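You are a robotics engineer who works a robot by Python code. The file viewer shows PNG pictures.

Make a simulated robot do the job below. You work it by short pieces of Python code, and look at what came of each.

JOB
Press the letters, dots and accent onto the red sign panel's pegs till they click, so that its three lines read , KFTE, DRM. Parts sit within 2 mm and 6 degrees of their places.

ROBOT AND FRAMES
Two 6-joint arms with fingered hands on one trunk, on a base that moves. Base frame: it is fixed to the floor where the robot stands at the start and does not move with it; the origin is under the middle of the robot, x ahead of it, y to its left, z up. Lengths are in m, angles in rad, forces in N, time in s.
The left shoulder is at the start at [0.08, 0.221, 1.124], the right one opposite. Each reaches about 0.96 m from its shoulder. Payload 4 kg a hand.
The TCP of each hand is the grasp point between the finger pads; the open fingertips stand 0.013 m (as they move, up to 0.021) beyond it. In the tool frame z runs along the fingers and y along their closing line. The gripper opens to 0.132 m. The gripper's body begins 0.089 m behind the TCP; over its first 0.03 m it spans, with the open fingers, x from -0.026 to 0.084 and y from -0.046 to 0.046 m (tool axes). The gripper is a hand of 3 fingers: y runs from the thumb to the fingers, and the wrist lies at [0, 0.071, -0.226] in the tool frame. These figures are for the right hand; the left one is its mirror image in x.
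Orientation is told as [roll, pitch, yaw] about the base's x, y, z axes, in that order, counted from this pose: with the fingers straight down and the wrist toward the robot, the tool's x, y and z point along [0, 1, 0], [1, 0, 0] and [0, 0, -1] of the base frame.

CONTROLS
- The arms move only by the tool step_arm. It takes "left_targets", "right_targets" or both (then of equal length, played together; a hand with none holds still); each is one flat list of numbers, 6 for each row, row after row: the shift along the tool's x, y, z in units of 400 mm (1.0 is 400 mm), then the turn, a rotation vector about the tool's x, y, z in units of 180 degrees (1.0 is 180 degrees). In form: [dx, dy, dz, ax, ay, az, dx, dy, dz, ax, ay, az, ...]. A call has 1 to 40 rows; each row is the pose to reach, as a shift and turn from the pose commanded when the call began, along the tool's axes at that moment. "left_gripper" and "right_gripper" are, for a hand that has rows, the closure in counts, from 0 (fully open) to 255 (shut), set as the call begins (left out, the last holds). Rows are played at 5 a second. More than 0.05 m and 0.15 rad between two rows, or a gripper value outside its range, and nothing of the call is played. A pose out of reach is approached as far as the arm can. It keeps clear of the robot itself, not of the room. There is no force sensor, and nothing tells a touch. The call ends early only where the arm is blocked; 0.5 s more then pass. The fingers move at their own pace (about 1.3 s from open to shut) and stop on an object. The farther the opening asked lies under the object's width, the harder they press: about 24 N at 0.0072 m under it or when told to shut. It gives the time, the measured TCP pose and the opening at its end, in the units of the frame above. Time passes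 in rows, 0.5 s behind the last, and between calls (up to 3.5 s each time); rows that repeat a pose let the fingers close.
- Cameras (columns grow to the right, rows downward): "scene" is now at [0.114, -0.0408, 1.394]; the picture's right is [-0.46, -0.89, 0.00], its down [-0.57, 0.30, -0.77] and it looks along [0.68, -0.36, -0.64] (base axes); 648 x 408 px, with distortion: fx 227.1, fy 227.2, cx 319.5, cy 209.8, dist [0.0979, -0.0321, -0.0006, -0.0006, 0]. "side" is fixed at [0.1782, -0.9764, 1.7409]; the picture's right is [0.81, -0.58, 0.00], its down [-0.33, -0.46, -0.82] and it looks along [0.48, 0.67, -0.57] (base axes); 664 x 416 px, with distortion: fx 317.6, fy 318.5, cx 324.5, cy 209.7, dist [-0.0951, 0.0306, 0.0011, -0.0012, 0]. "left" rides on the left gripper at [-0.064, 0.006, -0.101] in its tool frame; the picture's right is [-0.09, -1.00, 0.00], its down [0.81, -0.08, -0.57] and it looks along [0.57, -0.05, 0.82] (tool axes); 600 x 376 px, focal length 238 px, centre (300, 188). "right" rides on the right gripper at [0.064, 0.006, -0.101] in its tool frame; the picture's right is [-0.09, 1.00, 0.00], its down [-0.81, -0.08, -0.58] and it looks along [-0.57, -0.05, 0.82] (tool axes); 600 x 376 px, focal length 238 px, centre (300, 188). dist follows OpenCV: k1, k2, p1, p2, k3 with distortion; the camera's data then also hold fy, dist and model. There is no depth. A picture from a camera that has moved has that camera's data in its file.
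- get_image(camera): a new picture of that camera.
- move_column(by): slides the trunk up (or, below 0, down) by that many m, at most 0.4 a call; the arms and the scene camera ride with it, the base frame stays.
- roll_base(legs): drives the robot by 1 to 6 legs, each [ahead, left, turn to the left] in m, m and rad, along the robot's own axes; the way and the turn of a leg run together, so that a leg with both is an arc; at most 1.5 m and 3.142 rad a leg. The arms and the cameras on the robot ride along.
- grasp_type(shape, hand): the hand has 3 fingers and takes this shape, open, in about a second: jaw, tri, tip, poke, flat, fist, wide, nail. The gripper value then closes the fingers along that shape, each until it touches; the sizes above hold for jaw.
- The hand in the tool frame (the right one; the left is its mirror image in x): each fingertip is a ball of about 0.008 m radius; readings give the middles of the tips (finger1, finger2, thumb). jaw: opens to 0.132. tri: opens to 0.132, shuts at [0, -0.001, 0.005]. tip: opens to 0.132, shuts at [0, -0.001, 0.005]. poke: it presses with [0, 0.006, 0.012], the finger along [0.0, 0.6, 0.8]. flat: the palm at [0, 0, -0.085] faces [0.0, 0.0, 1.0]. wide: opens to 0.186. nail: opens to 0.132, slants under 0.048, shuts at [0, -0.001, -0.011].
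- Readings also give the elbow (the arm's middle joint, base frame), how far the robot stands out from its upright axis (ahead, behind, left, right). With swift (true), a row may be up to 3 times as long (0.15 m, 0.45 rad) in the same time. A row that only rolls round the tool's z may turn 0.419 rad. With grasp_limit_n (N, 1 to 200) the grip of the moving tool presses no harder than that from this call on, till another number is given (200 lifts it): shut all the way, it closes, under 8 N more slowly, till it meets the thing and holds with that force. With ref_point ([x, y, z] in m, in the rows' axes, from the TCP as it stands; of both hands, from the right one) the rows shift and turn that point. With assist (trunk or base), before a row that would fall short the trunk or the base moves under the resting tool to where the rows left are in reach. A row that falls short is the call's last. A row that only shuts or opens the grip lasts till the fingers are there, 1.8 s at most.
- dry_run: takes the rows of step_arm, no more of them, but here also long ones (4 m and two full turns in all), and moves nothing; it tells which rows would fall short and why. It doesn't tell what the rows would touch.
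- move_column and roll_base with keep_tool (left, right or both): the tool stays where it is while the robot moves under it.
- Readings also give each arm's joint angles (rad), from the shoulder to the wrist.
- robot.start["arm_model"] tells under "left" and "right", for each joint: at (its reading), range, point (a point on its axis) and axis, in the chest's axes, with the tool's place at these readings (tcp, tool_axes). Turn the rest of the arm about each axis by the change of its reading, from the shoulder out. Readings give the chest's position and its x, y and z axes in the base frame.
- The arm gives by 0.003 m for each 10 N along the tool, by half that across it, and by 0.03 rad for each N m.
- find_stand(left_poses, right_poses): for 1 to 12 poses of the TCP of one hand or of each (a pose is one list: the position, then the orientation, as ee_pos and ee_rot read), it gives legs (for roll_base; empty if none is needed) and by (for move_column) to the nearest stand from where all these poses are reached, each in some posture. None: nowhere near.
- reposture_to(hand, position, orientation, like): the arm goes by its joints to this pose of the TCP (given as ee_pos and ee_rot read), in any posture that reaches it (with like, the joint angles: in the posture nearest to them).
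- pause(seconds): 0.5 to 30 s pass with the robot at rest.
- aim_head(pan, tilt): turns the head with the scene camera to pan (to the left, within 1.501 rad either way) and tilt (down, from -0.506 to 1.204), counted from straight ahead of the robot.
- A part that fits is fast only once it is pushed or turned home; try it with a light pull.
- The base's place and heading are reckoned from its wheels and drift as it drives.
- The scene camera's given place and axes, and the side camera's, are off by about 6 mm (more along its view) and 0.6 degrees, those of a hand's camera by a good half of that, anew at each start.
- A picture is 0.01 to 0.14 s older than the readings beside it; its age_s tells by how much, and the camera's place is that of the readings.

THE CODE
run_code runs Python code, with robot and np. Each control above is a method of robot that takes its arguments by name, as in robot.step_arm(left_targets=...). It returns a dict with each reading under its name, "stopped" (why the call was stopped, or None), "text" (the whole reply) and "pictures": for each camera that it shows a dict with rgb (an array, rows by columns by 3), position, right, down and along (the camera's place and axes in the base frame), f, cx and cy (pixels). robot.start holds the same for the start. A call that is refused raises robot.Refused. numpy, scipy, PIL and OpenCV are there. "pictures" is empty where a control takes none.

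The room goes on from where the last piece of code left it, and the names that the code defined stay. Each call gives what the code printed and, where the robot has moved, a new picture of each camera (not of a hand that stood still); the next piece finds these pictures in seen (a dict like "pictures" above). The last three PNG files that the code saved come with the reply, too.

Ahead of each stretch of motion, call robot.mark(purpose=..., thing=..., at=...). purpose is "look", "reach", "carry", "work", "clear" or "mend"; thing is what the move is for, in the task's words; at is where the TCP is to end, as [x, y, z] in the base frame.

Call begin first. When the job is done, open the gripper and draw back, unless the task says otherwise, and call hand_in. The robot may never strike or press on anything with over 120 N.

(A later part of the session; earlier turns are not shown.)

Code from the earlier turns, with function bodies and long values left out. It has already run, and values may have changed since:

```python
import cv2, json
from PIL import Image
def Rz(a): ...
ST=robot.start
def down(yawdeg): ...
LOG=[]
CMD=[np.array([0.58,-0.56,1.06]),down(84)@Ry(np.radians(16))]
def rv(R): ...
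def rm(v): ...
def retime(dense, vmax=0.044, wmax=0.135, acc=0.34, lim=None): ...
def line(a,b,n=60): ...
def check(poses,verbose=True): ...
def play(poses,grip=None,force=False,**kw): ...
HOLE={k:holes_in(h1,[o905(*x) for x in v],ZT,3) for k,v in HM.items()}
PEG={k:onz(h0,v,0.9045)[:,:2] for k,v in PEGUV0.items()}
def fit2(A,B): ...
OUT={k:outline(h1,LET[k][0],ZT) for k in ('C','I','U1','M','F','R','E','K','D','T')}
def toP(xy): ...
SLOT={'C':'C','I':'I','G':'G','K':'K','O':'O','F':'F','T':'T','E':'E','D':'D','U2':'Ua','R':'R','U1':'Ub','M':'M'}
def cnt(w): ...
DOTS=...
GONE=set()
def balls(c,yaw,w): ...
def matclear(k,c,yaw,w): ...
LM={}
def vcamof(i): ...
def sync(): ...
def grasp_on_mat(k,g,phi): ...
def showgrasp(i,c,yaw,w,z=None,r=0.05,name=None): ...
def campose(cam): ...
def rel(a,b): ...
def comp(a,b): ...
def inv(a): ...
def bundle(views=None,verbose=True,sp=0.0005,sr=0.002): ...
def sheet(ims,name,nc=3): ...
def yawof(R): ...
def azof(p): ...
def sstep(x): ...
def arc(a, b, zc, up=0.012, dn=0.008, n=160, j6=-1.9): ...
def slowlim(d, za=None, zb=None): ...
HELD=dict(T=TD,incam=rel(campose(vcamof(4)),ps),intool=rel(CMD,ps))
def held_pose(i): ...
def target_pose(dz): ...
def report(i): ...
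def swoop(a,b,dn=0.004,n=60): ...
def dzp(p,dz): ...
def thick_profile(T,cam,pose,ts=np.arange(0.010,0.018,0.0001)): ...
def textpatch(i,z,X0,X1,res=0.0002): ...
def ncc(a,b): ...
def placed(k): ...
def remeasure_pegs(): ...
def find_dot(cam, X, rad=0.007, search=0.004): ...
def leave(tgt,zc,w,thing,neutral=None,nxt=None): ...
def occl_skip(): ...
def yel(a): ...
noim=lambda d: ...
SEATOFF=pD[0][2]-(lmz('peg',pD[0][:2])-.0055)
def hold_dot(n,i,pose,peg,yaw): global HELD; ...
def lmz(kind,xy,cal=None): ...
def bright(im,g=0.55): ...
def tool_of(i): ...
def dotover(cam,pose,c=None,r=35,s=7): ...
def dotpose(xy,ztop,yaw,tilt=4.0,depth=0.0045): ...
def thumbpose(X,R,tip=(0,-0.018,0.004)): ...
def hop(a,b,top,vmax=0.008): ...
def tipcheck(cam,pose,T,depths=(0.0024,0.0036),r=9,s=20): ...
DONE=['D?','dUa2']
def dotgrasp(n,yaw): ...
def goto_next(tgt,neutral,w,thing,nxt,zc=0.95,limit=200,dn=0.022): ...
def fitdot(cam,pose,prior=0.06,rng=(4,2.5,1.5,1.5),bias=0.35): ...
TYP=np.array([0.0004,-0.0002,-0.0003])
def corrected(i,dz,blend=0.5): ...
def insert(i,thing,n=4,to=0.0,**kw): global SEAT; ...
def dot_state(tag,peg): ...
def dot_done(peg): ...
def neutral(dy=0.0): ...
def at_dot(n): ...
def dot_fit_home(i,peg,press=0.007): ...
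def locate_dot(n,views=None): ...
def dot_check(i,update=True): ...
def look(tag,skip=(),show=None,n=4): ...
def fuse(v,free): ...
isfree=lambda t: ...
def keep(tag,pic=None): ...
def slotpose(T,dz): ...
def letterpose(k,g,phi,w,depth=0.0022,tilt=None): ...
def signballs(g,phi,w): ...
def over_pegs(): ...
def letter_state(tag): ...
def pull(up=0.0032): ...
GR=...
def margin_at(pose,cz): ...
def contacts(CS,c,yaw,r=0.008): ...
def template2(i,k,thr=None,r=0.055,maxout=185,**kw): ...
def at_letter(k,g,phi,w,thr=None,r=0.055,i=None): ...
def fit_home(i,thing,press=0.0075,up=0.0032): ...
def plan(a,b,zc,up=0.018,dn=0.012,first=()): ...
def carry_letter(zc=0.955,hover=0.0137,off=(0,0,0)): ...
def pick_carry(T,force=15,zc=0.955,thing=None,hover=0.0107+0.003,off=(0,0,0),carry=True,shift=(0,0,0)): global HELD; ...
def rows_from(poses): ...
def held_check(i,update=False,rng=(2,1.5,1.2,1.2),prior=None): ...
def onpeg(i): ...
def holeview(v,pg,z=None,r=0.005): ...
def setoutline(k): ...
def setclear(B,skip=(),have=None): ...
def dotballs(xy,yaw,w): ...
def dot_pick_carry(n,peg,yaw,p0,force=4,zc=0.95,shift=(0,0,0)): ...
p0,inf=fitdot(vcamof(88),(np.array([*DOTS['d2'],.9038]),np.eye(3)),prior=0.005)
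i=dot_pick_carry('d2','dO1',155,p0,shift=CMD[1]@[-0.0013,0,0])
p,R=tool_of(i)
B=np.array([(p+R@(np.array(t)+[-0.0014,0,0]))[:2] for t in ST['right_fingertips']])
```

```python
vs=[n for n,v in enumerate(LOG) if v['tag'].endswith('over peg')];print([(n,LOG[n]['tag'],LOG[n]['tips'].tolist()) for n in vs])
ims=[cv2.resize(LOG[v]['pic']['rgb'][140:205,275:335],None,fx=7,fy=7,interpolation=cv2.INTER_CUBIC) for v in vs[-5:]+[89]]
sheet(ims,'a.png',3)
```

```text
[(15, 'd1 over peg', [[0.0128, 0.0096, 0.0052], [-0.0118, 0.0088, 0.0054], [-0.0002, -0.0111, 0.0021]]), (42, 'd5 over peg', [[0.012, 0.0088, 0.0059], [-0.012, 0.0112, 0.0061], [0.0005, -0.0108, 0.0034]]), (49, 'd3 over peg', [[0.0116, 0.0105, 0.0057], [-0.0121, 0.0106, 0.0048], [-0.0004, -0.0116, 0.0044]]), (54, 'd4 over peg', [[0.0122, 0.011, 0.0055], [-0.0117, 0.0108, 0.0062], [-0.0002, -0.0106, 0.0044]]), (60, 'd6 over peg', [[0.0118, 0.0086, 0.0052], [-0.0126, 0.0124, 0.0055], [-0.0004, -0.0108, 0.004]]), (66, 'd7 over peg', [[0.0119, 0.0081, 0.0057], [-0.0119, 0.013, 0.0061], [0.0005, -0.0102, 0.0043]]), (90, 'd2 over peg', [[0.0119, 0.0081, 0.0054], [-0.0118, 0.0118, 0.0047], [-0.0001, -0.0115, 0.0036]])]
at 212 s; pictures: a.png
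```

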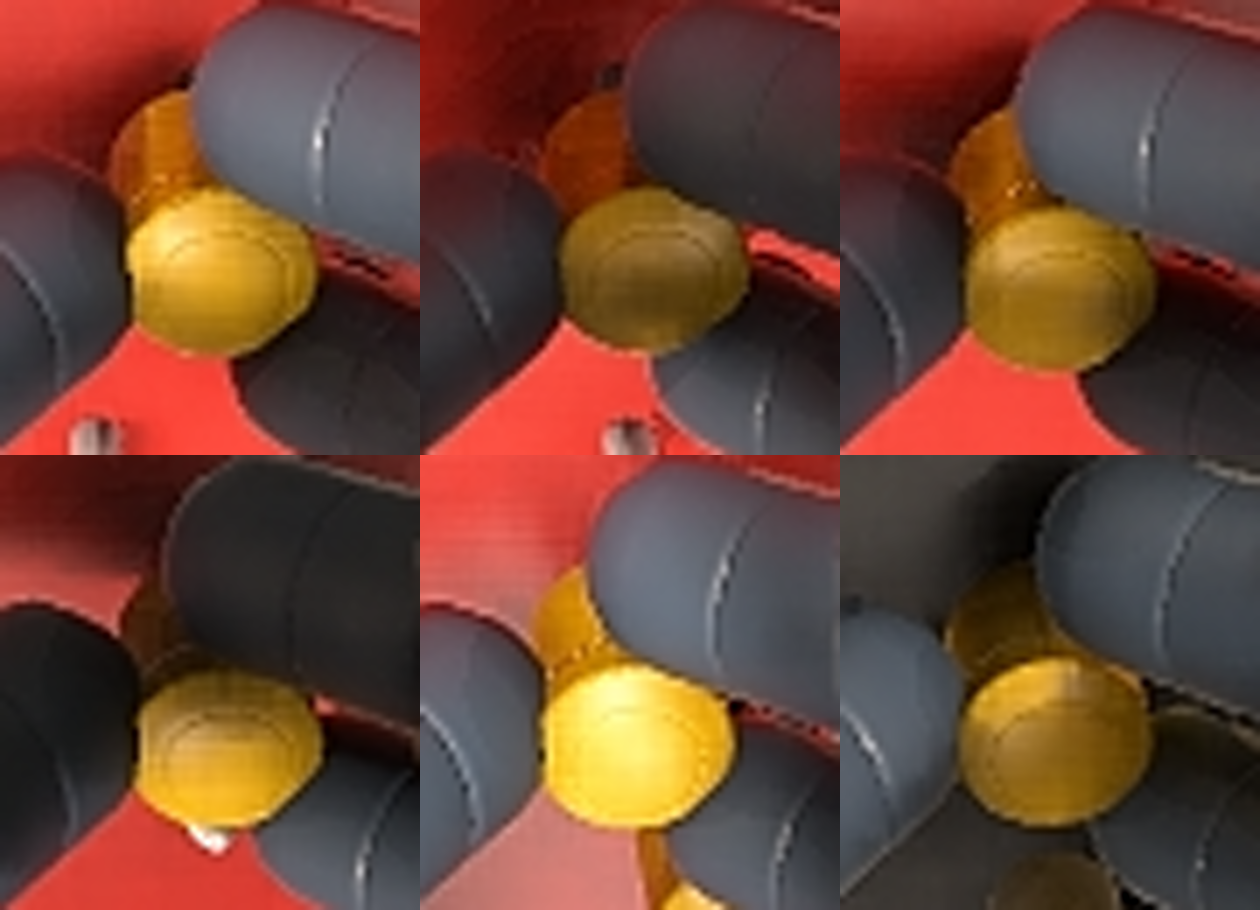

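```python
pa,inf=fitdot(vcamof(89),p0,prior=0.008);print(np.round(np.degrees(LOG[89]['cmd'][1].T@rv(pa[1])),1),noim(inf));ims=[inf['im']]
inc=rel(campose(vcamof(89)),pa);pb0=comp(campose(vcamof(90)),inc)
for pr in (0.004,0.01,0.03):
    pb,inf=fitdot(vcamof(90),pb0,prior=pr,rng=(2,1.5,1.5,1.5));print(pr,np.round(CMD[1].T@(pb[0]-pb0[0])*1e3,2),np.round(np.degrees(CMD[1].T@rv(pb[1]@pb0[1].T)),1),noim(inf));ims.append(inf['im'])
sheet(ims,'a.png',2)
```

```text
[ 1.  -2.5 -0.2] {'top': 36, 'foot': 17, 'mad': 0.14}
0.004 [-0.26 -0.1  -0.03] [-0.1  0.1 -0. ] {'top': 30, 'foot': 11, 'mad': 0.19}
0.01 [-0.65 -0.22 -0.06] [-3.1  4.7  0.2] {'top': 31, 'foot': 15, 'mad': 0.14}
0.03 [-0.66 -0.21 -0.06] [-3.1  4.8  0.2] {'top': 31, 'foot': 13, 'mad': 0.13}
at 212 s; pictures: a.png
```

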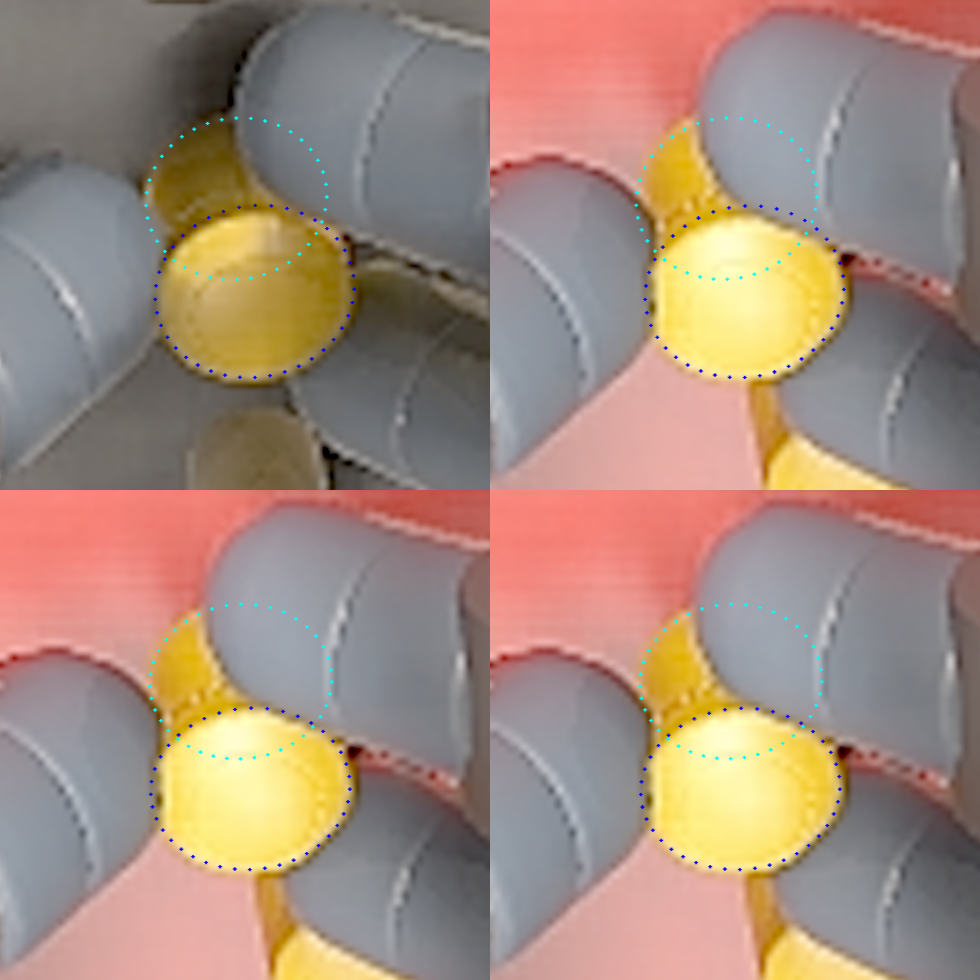

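```python
pA,_=fitdot(vcamof(90),pb0,prior=0.004,rng=(2,1.5,1.5,1.5));pB,_=fitdot(vcamof(90),pb0,prior=0.01,rng=(2,1.5,1.5,1.5))
pm=(0.35*pA[0]+0.65*pB[0],rm(0.65*rv(pB[1]@pA[1].T))@pA[1]);HELD['incam']=rel(campose(vcamof(90)),pm)
dy=np.radians(161)-yawof(LOG[89]['cmd'][1])
HELD['goal']=lambda dz:(np.r_[PEG['dO1'][0],lmz('peg',PEG['dO1'][0])-0.0055+SEATOFF+0.002+dz],Rz(dy))
report(90);g0=corrected(90,0.0);print(np.degrees(yawof(g0[1])),np.round(np.degrees(rv(down(161).T@g0[1])),1),margin_at(g0,1.452))
for tips in (ST['right_fingertips'],[[.012,.017,.005],[-.012,.017,.005],[0,-.0175,.004]]):
    B=np.array([(g0[0]+g0[1]@(np.array(t)+[-0.0014,0,0]))[:2] for t in tips]);print(setclear(B,skip=('dO1',)))
g1=corrected(90,0.0122);print(np.round((g1[0]-CMD[0])*1e3,1),np.linalg.norm(rv(CMD[1].T@g1[1])))
```

```text
above seat 12.45 mm hole-peg xy mm [[0.82, -0.55]] tilt/yaw deg [-3.44  3.88 -5.82]
160.81862912739274 [-2.8 -0.7  0.2] 0.5593548638198196
{'dO2': [25.6, 3.0, 17.9], 'C': [16.9, 7.8, 31.1], 'p_O_0': 7.3}
{'dO2': [27.2, 5.3, 21.4], 'C': [10.4, 2.9, 37.0], 'p_O_0': 6.6}
[-1.7 -0.6 -0.3] 0.13604387230944764
at 212 s; pictures: none, as the robot has not moved
```

```python
SEAT=g0
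robot.mark(purpose='work',thing='a dot',at=g0[0].tolist())
ga=corrected(90,0.0115)
play([line(CMD,g1,3)[1],g1,ga]+line(ga,g0,5)[1:])
lag=ST['right_ee_pos'][2]-CMD[0][2];print('lag',lag)
if lag<0.003:
    play([dzp(SEAT,-0.0035),dzp(SEAT,-0.007)]);ims=[dot_state('pressed','dO1')]
    hz=(tool_of(len(LOG)-1)[0]-SEAT[0])[2]
    play([dzp(SEAT,hz+0.0006),dzp(SEAT,hz+0.003)]);ims.append(dot_state('pulled','dO1'))
    sheet(ims,'a.png',2)
```

```text
rows 7 margin 0.49 elbow z 1.10 maxdq 0.08 err 0.0000 qend [ 1.05  0.23  0.    1.61  0.42 -1.34  2.44]
t 213.9 tcp [ 0.5928 -0.6532  0.9207] err mm [ 0.6 -0.5  0.4] deg [0.17 0.05 0.12] w 0.0053 chest z 1.4525
lag 0.0004383030601736726
rows 2 margin 0.56 elbow z 1.10 maxdq 0.02 err 0.0000 qend [ 1.05  0.22  0.    1.59  0.43 -1.32  2.43]
t 215.0 tcp [ 0.5927 -0.6543  0.918 ] err mm [ 0.5 -1.6  4.7] deg [ 0.   -0.08 -0.05] w 0.0047 chest z 1.452
view 91 pressed n 12 rms 0.66 seen-cmd mm [ 0.81 -0.72  3.93] deg [-0.17 -0.05  0.05] []
   dot height -0.78 mm side 0.56 hand -3.07 {'top': 36, 'foot': 12, 'mad': 0.17} [[0.0119, 0.0081, 0.0054], [-0.0118, 0.0118, 0.0047], [-0.0008, -0.0111, 0.0043]]
rows 2 margin 0.56 elbow z 1.10 maxdq 0.01 err 0.0000 qend [ 1.05  0.23  0.    1.61  0.42 -1.34  2.44]
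t 215.8 tcp [ 0.5928 -0.6529  0.9188] err mm [ 0.6 -0.2 -1.4] deg [0.18 0.1  0.12] w 0.0039 chest z 1.4513
view 92 pulled n 12 rms 0.54 seen-cmd mm [ 0.44 -0.56 -1.61] deg [0.08 0.09 0.09] []
   dot height -0.87 mm side 0.51 hand -1.68 {'top': 32, 'foot': 14, 'mad': 0.22} [[0.0119, 0.0081, 0.0054], [-0.0118, 0.0118, 0.0047], [-0.0008, -0.0111, 0.0043]]
at 216 s; pictures: scene, right, side, a.png
```

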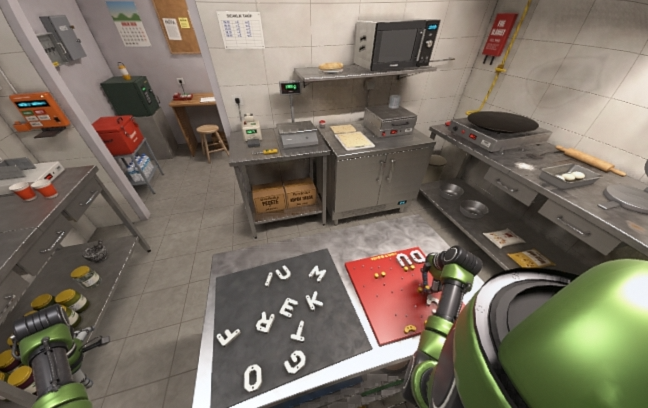

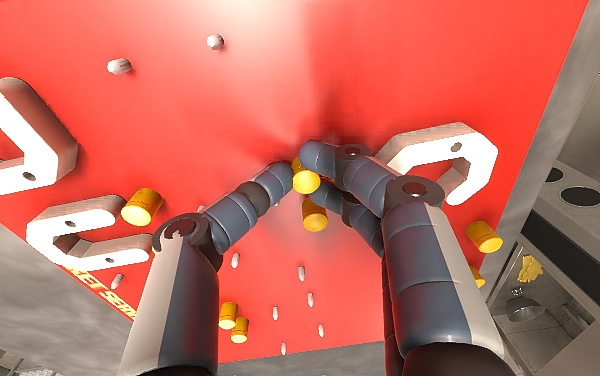

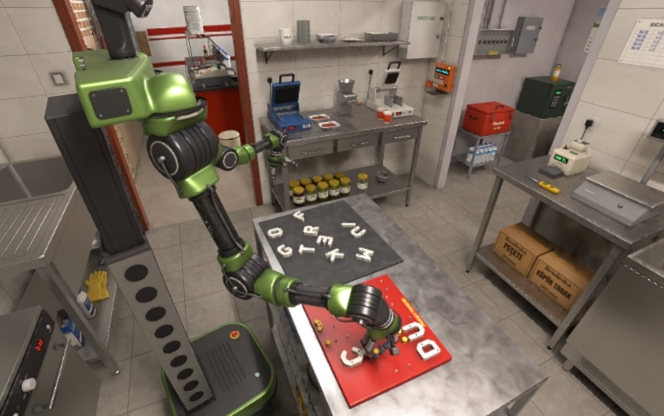

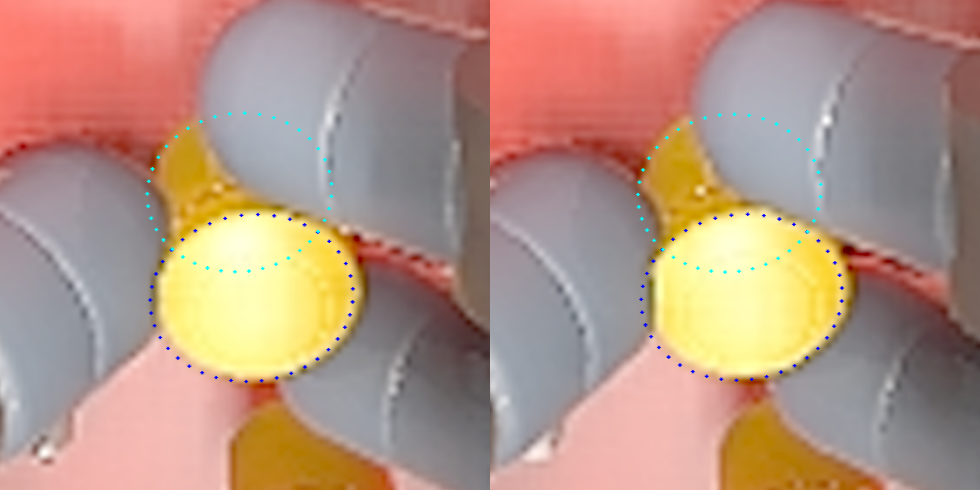

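```python
dot_done('dO1')
def tup(cs): return [tuple(map(float,x)) if x else None for x in cs]
def go_hover(k,wrel,dy=0.0,hover=0.026,zc=0.958,thing=None,thr=None,up=0.02,run=True):
    g=letterpose(k,*GR[k]);nt=neutral(dy);ps,kw=plan(nt,dzp(g,hover),zc,up=up,dn=0.004,first=[nt])
    if not check(ps): raise RuntimeError('path')
    if kw:
        t=robot.dry_run(right_targets=rows_from(ps))['text'];print(t[:200])
        if not t.startswith('every row'): raise RuntimeError('dry')
    robot.mark(purpose='reach',thing=thing or 'letter '+k[0],at=g[0].tolist())
    play(ps,grip=cnt(wrel),grasp_limit_n=200,**kw)
    i=look('over '+k);return hover_view(i,k,thr)
def hover_view(i,k,thr=None,dw=0.013):
    T=template2(i,k,thr=thr);c,yaw=grasp_on_mat(k,*GR[k][:2]);CS=[x+T['org'][:2] for x in T['CS']]
    print(len(T['P']),'contacts',tup(contacts(CS,c,yaw)),'old',tup(contacts(OUT[k],c,yaw)),{a:float(b) for a,b in matclear(k,c,yaw,GR[k][2]+dw).items()})
    sheet([T['im'],showgrasp(i,c,yaw,GR[k][2]+dw,r=0.055)],'a.png',2);return T
def descend(k,dw=0.013,thr=None,thing=None,vmax=0.006,**kw):
    g=letterpose(k,*GR[k],**kw);d=swoop(CMD,g,dn=0.014)
    robot.mark(purpose='reach',thing=thing or 'letter '+k[0],at=g[0].tolist())
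    play(retime(d,vmax=vmax,acc=0.45),grip=cnt(GR[k][2]+dw))
    return at_letter(k,*GR[k],thr=thr)
Th=go_hover('U1',0.0185,up=0.018)
```

```text
rows 23 margin 0.22 elbow z 1.09 maxdq 0.16 err 0.0000 qend [ 0.02  0.78  0.    0.74  0.65 -1.66  1.38]
rows 23 margin 0.22 elbow z 1.09 maxdq 0.16 err 0.0000 qend [ 0.02  0.78  0.    0.74  0.65 -1.66  1.38]
t 221.7 tcp [ 0.9235 -0.189   0.9301] err mm [-0.7 -1.1  0.1] deg [-0.19 -0.21 -0.21] w 0.0178 chest z 1.4525
view 93 over U1 n 4 rms 0.25 seen-cmd mm [-0.23 -0.44  0.38] deg [-0.14 -0.17 -0.3 ] []
Traceback (most recent call last):
  File "code119", line 11, in go_hover
    i=look('over '+k);return hover_view(i,k,thr)
                             ~~~~~~~~~~^^^^^^^^^
  File "code119", line 13, in hover_view
    T=template2(i,k,thr=thr);c,yaw=grasp_on_mat(k,*GR[k][:2]);CS=[x+T['org'][:2] for x in T['CS']]
  File "code96", line 3, in template2
    T=template(i,k,thr=thr,r=r,**kw);cam=vcamof(i);g=gimg(cam,0);z=T['org'][2]
  File "code29", line 22, in template
    H=[find_hole(cam,[*x,z],0.0027)['X'][:2] for x in HOLE[k]] if holes else []
       ~~~~~~~~~~~~~~~~~~~~~~~~~~~~^^^^^
TypeError: 'NoneType' object is not subscriptable
at 222 s; pictures: scene, right, side
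```

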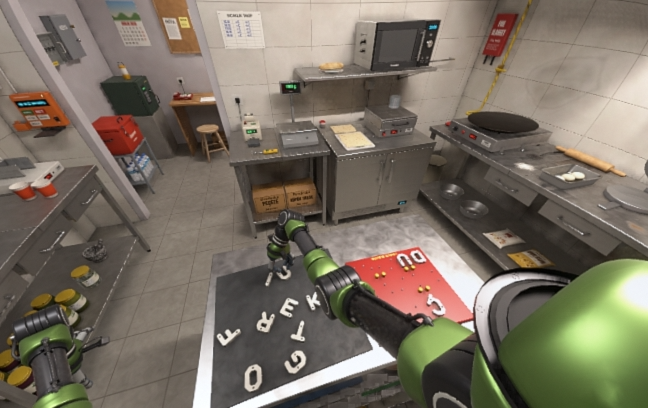

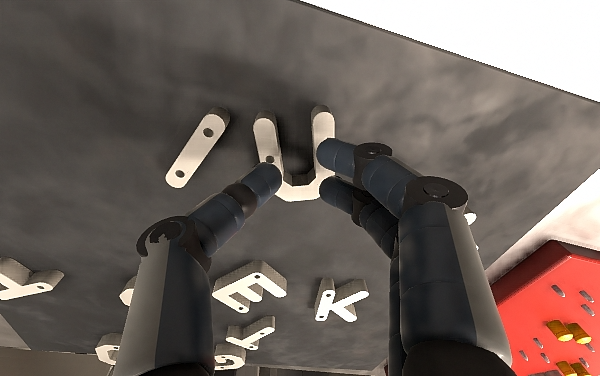

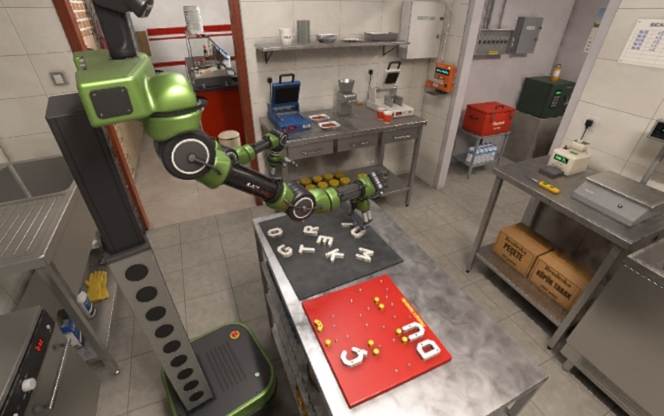

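```python
def overlay(i,k,dw=0.013,r=0.06,name='a.png'):
    c,yaw=grasp_on_mat(k,*GR[k][:2]);im=showgrasp(i,c,yaw,GR[k][2]+dw,r=r)
    for n,cs in OUT.items():
        if n in GONE: continue
        for x in np.vstack(cs)[::5]: cv2.circle(im,(int((c[1]+r-x[1])/.0002),int((c[0]+r-x[0])/.0002)),1,(255,0,0),-1)
    print('contacts',tup(contacts(OUT[k],c,yaw)),{a:float(b) for a,b in matclear(k,c,yaw,GR[k][2]+dw).items()})
    if name: Image.fromarray(im).save(name)
    return im
overlay(93,'U1');print([np.round(LM['m_U1_%d'%j]['sd']*1e3,2) for j in (0,1)])
```

```text
contacts [(23.4, 6.0), (23.3, -3.0), (-23.6, 2.0)] {'I': 8.1, 'U1': 6.1}
[array([0.17, 0.17]), array([0.21, 0.17])]
at 222 s; pictures: a.png
```

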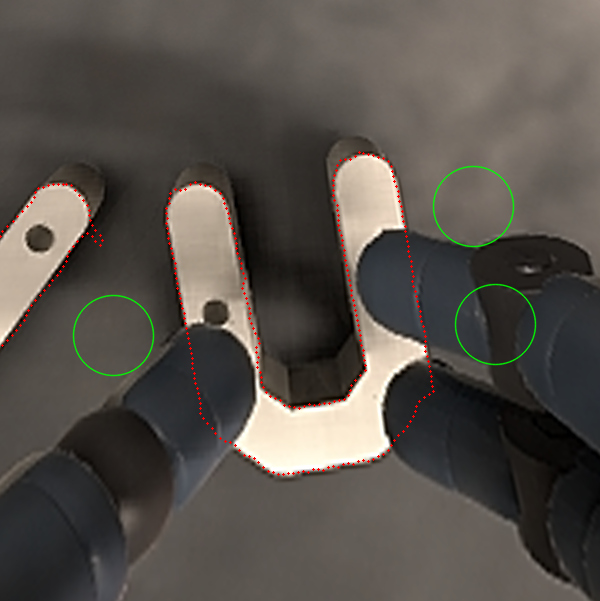

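```python
T=descend('U1',thr=None)
```

```text
rows 7 margin 0.35 elbow z 1.21 maxdq 0.06 err 0.0000 qend [ 0.02  0.81  0.    0.6   0.65 -1.57  1.31]
t 223.5 tcp [ 0.9252 -0.1891  0.9043] err mm [ 1.1 -1.2  0.2] deg [-0.24  0.01  0.22] w 0.0586 chest z 1.4525
view 94 at_U1 n 4 rms 0.29 seen-cmd mm [ 0.34 -0.69  0.89] deg [-0.2   0.04  0.21] []
grasp centre in tool [-1.6 -1. ] yaw err -0.1 edge pts 258
contacts [(-12.3, -6.0), (22.0, 1.0), (-23.9, 0.0)]
at 223 s; pictures: scene, right, side, a.png
```

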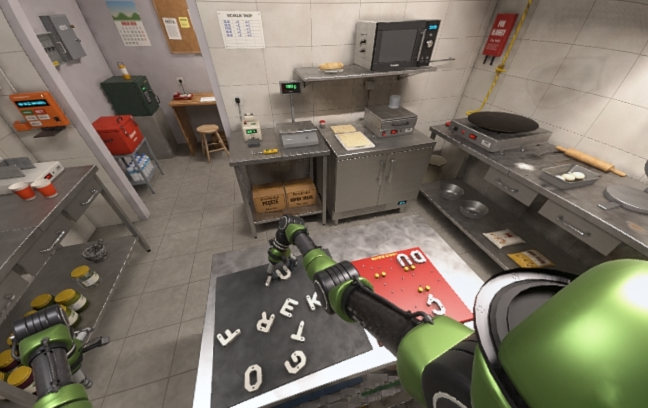

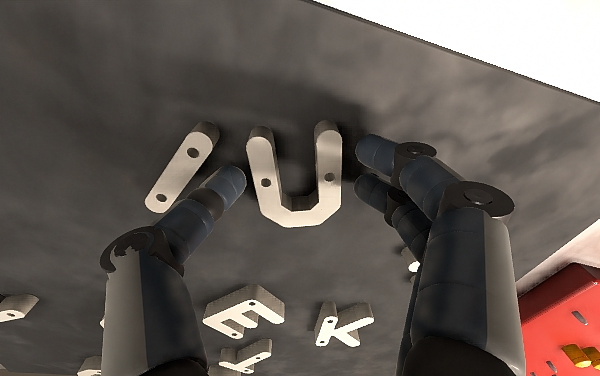

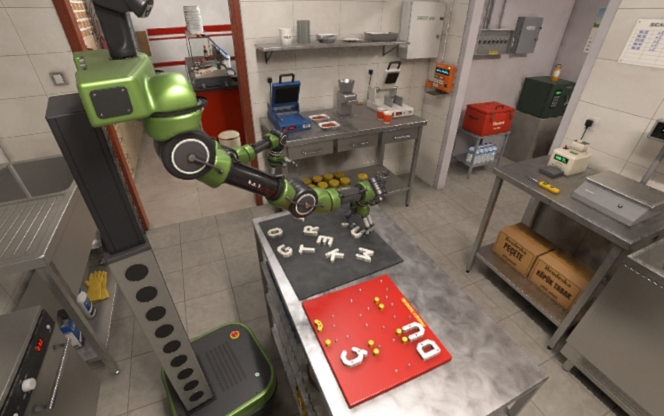

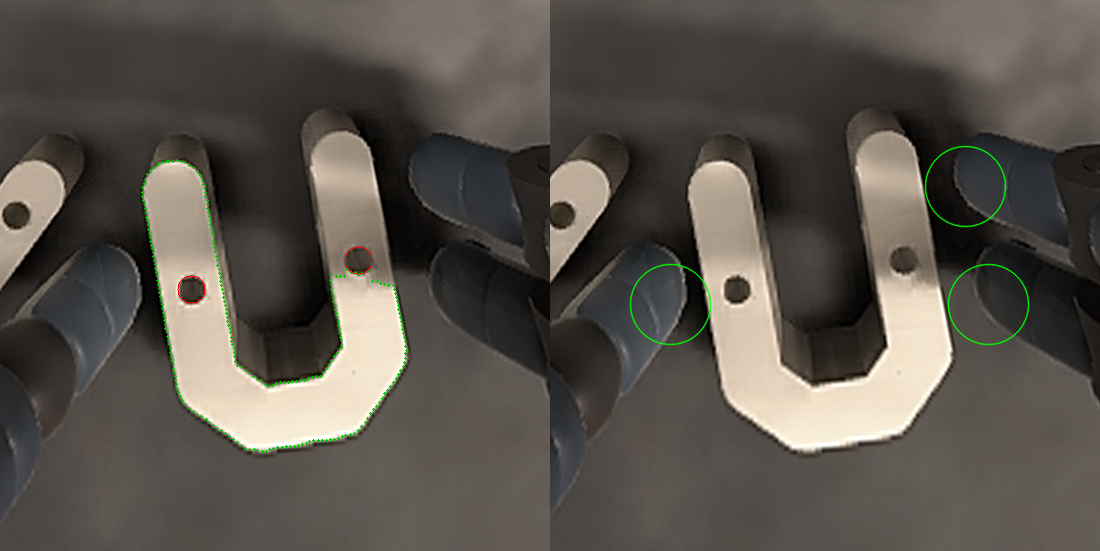

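```python
T=at_letter('U1',*GR['U1'],thr=118,i=94)
assert len(T['P'])>330
OUT['U1']=[x+T['org'][:2] for x in T['CS']]
def carry_letter(zc=0.955,hover=0.0137,off=(0,0,0)):
    T=HELD['T'];goal=comp(target_pose(hover),inv(HELD['intool']));goal=(goal[0]-TYP+goal[1]@np.array(off),goal[1])
    ps,kw=plan(CMD,goal,zc)
    if kw:
        t=robot.dry_run(right_targets=rows_from(ps))['text'];print(t[:200])
        if not t.startswith('every row'): raise RuntimeError('dry')
    C=np.vstack(T['CS']);low=[]
    for p in ps:
        t,R=comp(p,HELD['intool']);X=np.c_[C,np.full(len(C),-0.013)]@R.T+t;low.append(X[:,2].min())
    print('lowest point on the way',np.round(low[3:-2],3))
    if min(low[4:-3])<0.921: raise RuntimeError('too low')
    robot.mark(purpose='carry',thing=HELD['thing'],at=(goal[0]-[0,0,hover]).tolist())
    play(ps,**kw);print(ST['right_fingertips'])
    return over_pegs()
i=pick_carry(T,force=15,zc=0.968,hover=0.0165,shift=CMD[1]@[0,-0.0005,0])
```

```text
grasp centre in tool [-1.6 -1. ] yaw err -0.1 edge pts 331
contacts [(22.2, -4.0), (22.2, 1.0), (-24.1, 1.0)]
rows 1 margin 0.43 elbow z 1.22 maxdq 0.06 err 0.0000 qend [ 0.02  0.81  0.    0.61  0.65 -1.57  1.31]
t 224.9 tcp [ 0.923  -0.1862  0.9041] err mm [-1.   1.2  0.1] deg [-0.24  0.01  0.22] w 0.0412 chest z 1.4525
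[[0.0118, 0.0301, 0.005], [-0.0117, 0.0285, 0.0054], [-0.0005, -0.029, 0.0036]]
view 95 U1 gripped n 2 rms 0.52 seen-cmd mm [-0.17 -0.8  -0.24] deg [-0.25 -0.05  0.23] []
moved [-0.77  1.65 -0.16] [0.56 0.17 0.2 ] {'n': 208, 'inl': 203, 'mad': 0.12, 'bias': -0.0, 'holes': 2, 'herr': [[-0.01, 0.01], [-0.26, 0.01]]}
lean 48 deg
lowest point on the way [0.938 0.943 0.943 0.942 0.94  0.939 0.938 0.937 0.937 0.938 0.94  0.942 0.94  0.939 0.938 0.937 0.937 0.938 0.939 0.941 0.943 0.945 0.947 0.948 0.947 0.943
 0.933]
rows 32 margin 0.13 elbow z 1.09 maxdq 0.20 err 0.0000 qend [ 0.49  0.4   0.    1.41 -0.62 -1.59 -1.93]
t 232.5 tcp [ 0.7552 -0.5392  0.9341] err mm [ 0.9 -1.   0.4] deg [-0.12  0.27 -0.01] w 0.0412 chest z 1.4518
[[0.0121, 0.029, 0.0047], [-0.0117, 0.0285, 0.0054], [-0.0005, -0.029, 0.0036]]
view 96 U1 over pegs n 4 rms 0.41 seen-cmd mm [ 0.16 -0.79  0.39] deg [-0.16  0.21  0.02] []
in hand: holes moved (tool xy, mm) [([0.09, -0.16], 0.06, 29), ([-0.01, -0.04], 0.07, 28)] | fit shift [-0.05 -0.18  0.26] deg [-0.34 -0.75  0.09] {'n': 179, 'inl': 174, 'mad': 0.12, 'bias': 0.08, 'holes': 2}
above seat 16.91 mm hole-peg xy mm [[-0.13, -0.75], [-0.07, -0.77]] tilt/yaw deg [ 0.02 -0.59 -0.11]
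at 232 s; pictures: scene, right, side, a.png
```

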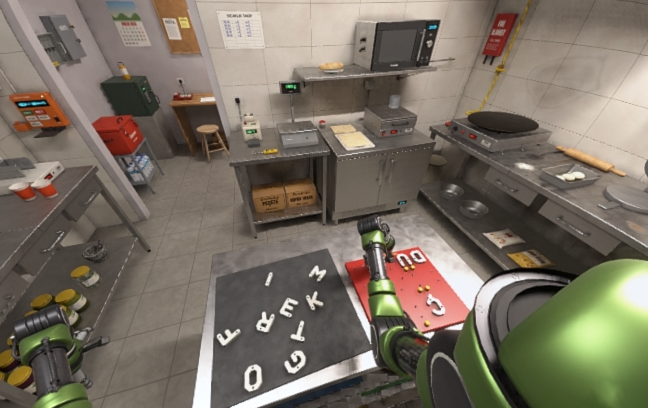

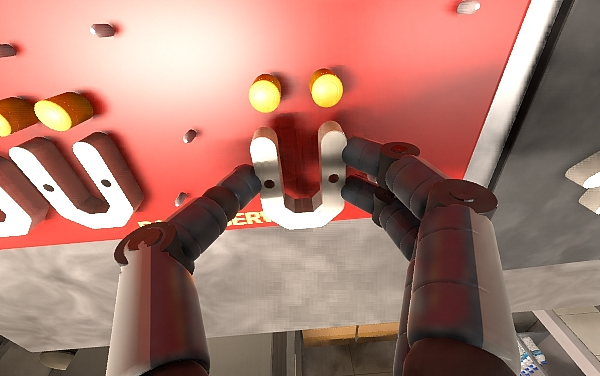

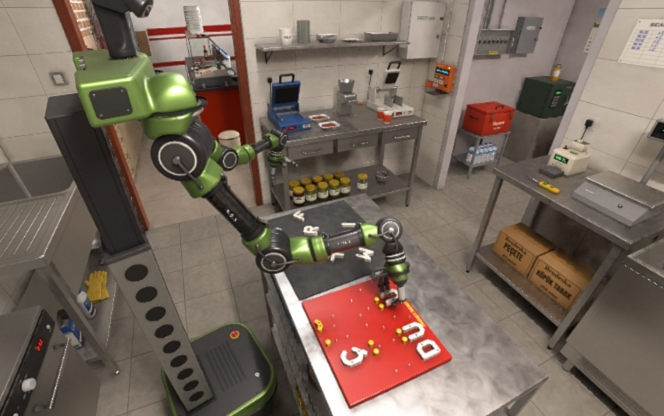

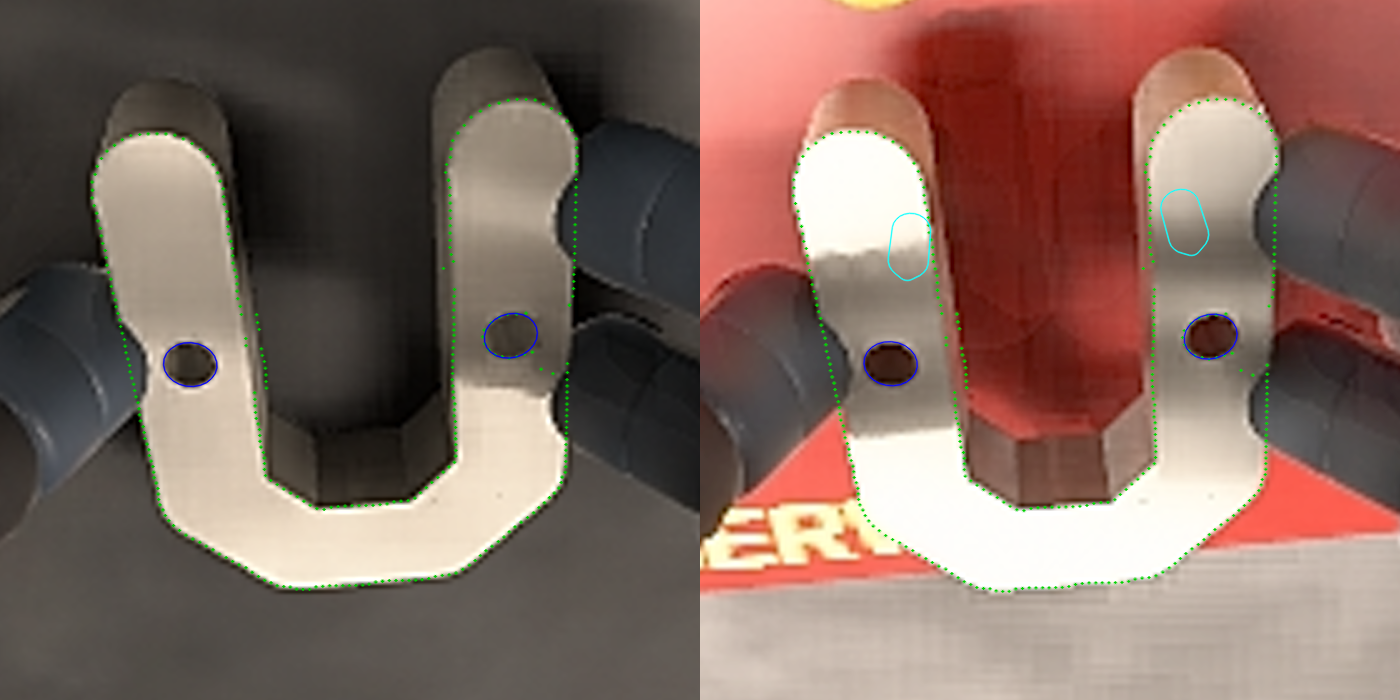

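```python
def holesheet(vs,s,name='a.png'):
    ims=[]
    for v in vs:
        for pg in PEG[s]:
            try: ims.append(bright(holeview(v,pg),0.8))
            except Exception: ims.append(np.zeros((250,250,3),np.uint8))
    sheet(ims,name,4)
def fit_home(i,thing,press=0.0075,up=0.0035):
    insert(i,thing,to=0.0003)
    lag=ST['right_ee_pos'][2]-CMD[0][2];print('lag %.1f mm'%(lag*1e3))
    if lag>0.004: raise RuntimeError('did not slide on')
    play([dzp(SEAT,-0.0035),dzp(SEAT,-press)]);j=letter_state('pressed');onpeg(j)
    h=(held_pose(j)[0][2]-target_pose(0)[0][2])
    if h>0.0016: raise RuntimeError('not seated')
    j2=pull(up);onpeg(j2);holesheet((j,j2),SLOT[HELD['T']['k']]);return j2
j=fit_home(i,'letter U')
```

```text
rows 5 margin 0.42 elbow z 1.12 maxdq 0.03 err 0.0000 qend [ 0.48  0.4   0.    1.36 -0.63 -1.56 -1.91]
t 234.5 tcp [ 0.7549 -0.5377  0.9177] err mm [0.5 0.  0.3] deg [ 0.03  0.06 -0.1 ] w 0.0413 chest z 1.4519
lag 0.3 mm
rows 2 margin 0.46 elbow z 1.12 maxdq 0.02 err 0.0000 qend [ 0.48  0.4   0.    1.34 -0.63 -1.54 -1.89]
t 235.2 tcp [ 0.7548 -0.5383  0.9163] err mm [ 0.4 -0.6  6.7] deg [-0.58 -0.04 -0.11] w 0.0414 chest z 1.4523
view 97 U1 pressed n 4 rms 0.58 seen-cmd mm [ 0.46 -0.45  7.57] deg [-0.55 -0.05 -0.14] []
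in hand: holes moved (tool xy, mm) [([-0.31, -0.23], 0.07, 28), ([-0.31, 0.15], 0.05, 31)] | fit shift [ 0.14 -0.03 -0.62] deg [-0.24  0.21 -0.02] {'n': 193, 'inl': 186, 'mad': 0.124, 'bias': 0.12, 'holes': 1}
above seat 0.65 mm hole-peg xy mm [[0.03, -0.01], [0.11, -0.03]] tilt/yaw deg [-0.11 -0.11 -0.14]
   hand 0.07 hole tops [np.float64(0.67), np.float64(0.63)]
   hole heights from pegs (h, side) [(0.79, 0.02), (0.76, 0.05)]
rows 3 margin 0.45 elbow z 1.12 maxdq 0.02 err 0.0000 qend [ 0.48  0.4   0.    1.36 -0.62 -1.56 -1.91]
t 236.1 tcp [ 0.7543 -0.5381  0.9179] err mm [-0.1 -0.4 -2.8] deg [ 0.03  0.06 -0.1 ] w 0.0414 chest z 1.4512
view 98 U1 pulled n 3 rms 0.44 seen-cmd mm [ 0.11 -0.02 -2.55] deg [ 0.02  0.1  -0.04] []
in hand: holes moved (tool xy, mm) [([0.08, -0.32], 0.06, 27), ([0.27, -0.31], 0.07, 28)] | fit shift [-0.08 -0.31  0.41] deg [ 0.37 -0.11 -0.05] {'n': 192, 'inl': 191, 'mad': 0.124, 'bias': 0.09, 'holes': 1}
above seat 1.17 mm hole-peg xy mm [[-0.29, 0.18], [-0.29, 0.18]] tilt/yaw deg [0.07 0.01 0.  ]
   hand 1.02 hole tops [np.float64(1.15), np.float64(1.19)]
   hole heights from pegs (h, side) [(0.73, -0.0), (0.78, 0.16)]
at 236 s; pictures: scene, right, side, a.png
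```

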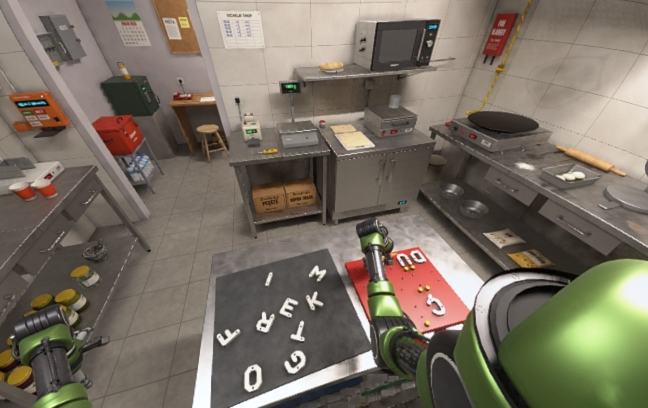

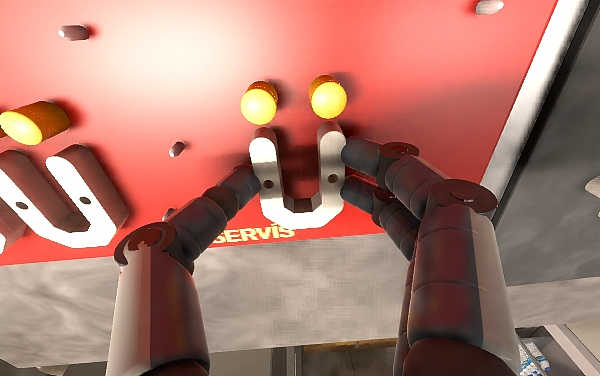

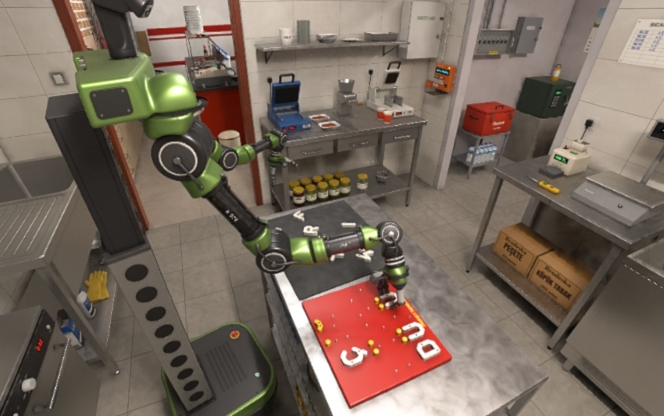

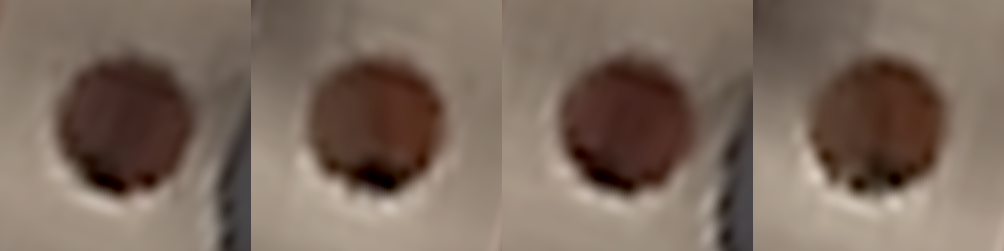

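```python
placed('U1');DONE.append('U1')
def signpic(ks,name='a.png',s=4000):
    W,Hh=int(0.38*s),int(0.36*s);im=np.full((Hh,W,3),255,np.uint8);px=lambda x:(int((x[0]+0.185)*s),int((0.18-x[1])*s))
    for k in OUT:
        for c in setoutline(k): cv2.polylines(im,[np.array([px(toP(x)) for x in c[::3]])],True,(0,0,0) if k in DONE else (160,160,160),1,cv2.LINE_AA)
    for n,v in PEG.items():
        for x in v: cv2.circle(im,px(toP(x)),int((0.0075 if n[0]=='d' else 0.0024)*s),(200,140,0),1,cv2.LINE_AA)
    for k in ks:
        for b in signballs(*GR[k]): cv2.circle(im,px(b),int(.008*s),(0,160,0),1,cv2.LINE_AA);cv2.putText(im,k,px(b),0,0.5,(0,120,0))
    Image.fromarray(im).save(name)
rem=['R','K','T','O','F','M','G','E','I']
signpic(rem)
for k in rem:
    c,yaw=grasp_on_mat(k,*GR[k][:2]);print(k,GR[k],round(yaw),tup(contacts(OUT[k],c,yaw)),{a:float(b) for a,b in matclear(k,c,yaw,GR[k][2]+0.013).items()},np.round(LM['m_%s_0'%k]['sd']*1e3,1),np.round(LM['m_%s_1'%k]['sd']*1e3,1))
```

```text
R ((1, -101), 0, 0.045) 137 [(23.3, 9.0), (23.0, 10.0), (-18.0, 69.0)] {'R': 1.6} [0.3 0.2] [0.1 0.1]
K ((-126, -8.3), -90, 0.043) -91 [(19.6, -43.0), (19.5, 46.0), (-21.3, -1.0)] {'E': 20.0, 'K': 6.1} [0.1 0.1] [0.1 0.1]
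T ((71.4, -13), 0, 0.06) 139 [(31.1, 4.0), (30.7, 7.0), (-30.4, -15.0)] {'T': 5.4, 'G': 8.4} [0.2 0.2] [0.2 0.2]
O ((-60.5, -10.6), -90, 0.046) -102 [(25.1, -1.0), (24.9, 3.0), (-22.8, -3.0)] {'O': 4.4} [0.2 0.2] [0.3 0.2]
F ((6, 0.5), 0, 0.036) 110 [(18.3, 1.0), (18.5, -3.0), (-18.5, -8.0)] {'F': 3.7} [0.2 0.2] [0.2 0.2]
M ((136, -109), -90, 0.052) -149 [(26.9, -11.0), (26.5, -4.0), (-26.8, 11.0)] {'M': 5.6} [0.1 0.1] [0.1 0.1]
G ((72.7, 96), 90, 0.046) -170 [(23.9, 14.0), (24.0, 2.0), (-23.8, 2.0)] {'G': 5.4} [0.2 0.3] [0.2 0.3]
E ((134, -13.5), -90, 0.04) -140 [(20.4, -58.0), (21.6, 51.0), (-20.2, -5.0)] {'E': 3.6} [0.1 0.1] [0.1 0.2]
I ((7, 102), -90, 0.012) -126 [(7.1, -8.0), (7.0, 2.0), (-7.0, 2.0)] {'I': 5.3} [0.1 0.1] [0.1 0.1]
at 236 s; pictures: a.png
```

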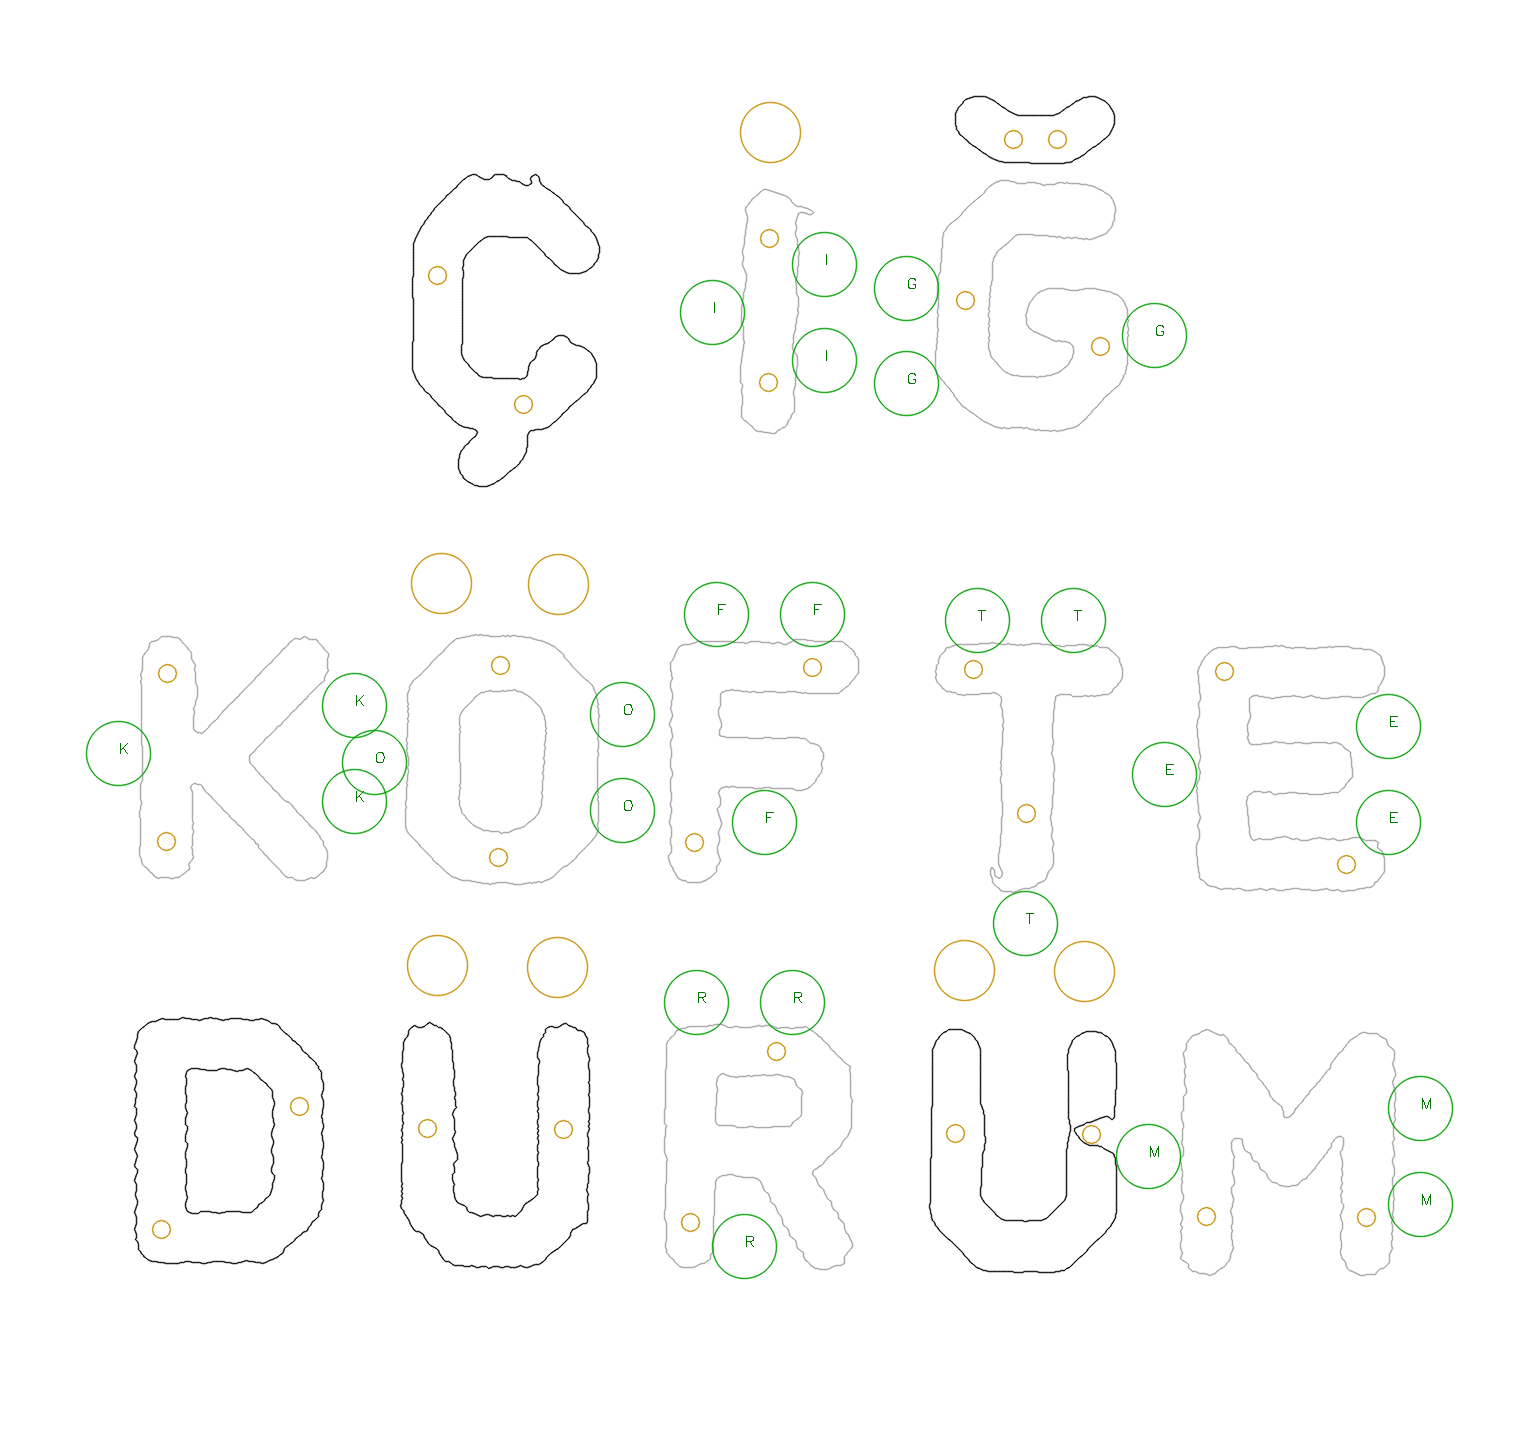

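```python
GR['R']=((1.6,-96),4,0.040)
def hover_view(i,k,thr=None,dw=0.013):
    return overlay(i,k,dw)
def relclear(wrel,dy=0.0,dx=0.0):
    p,R=neutral(dy);B=np.array([(p+R@[x-0.0014+dx,y,0.0045])[:2] for x,y in((.012,wrel/2+.008),(-.012,wrel/2+.008),(0,-wrel/2-.0085))]);print('release room',setclear(B))
relclear(0.054)
go_hover('R',0.054,hover=0.022)
overlay(len(LOG)-1,'R',dw=0.03);
```

```text
release room {'U1': [3.6, 3.8, 4.4], 'p_M_0': 3.9}
rows 18 margin 0.30 elbow z 1.09 maxdq 0.10 err 0.0000 qend [-0.51  0.22  0.    1.64 -0.61 -1.58 -2.05]
rows 18 margin 0.30 elbow z 1.09 maxdq 0.10 err 0.0000 qend [-0.51  0.22  0.    1.64 -0.61 -1.58 -2.05]
t 240.7 tcp [ 0.7532 -0.0557  0.9263] err mm [0.3 0.5 0.4] deg [ 0.06 -0.11 -0.12] w 0.0536 chest z 1.4522
view 99 over R n 8 rms 0.41 seen-cmd mm [-0.14  0.32 -0.27] deg [ 0.02 -0.11 -0.09] []
contacts [(19.3, -10.0), (17.2, -10.0), (-29.2, 72.0)] {'R': -1.1}
contacts [(19.3, -10.0), (17.2, -10.0), (-29.2, 72.0)] {'R': 2.9}
at 241 s; pictures: scene, right, side, a.png
```

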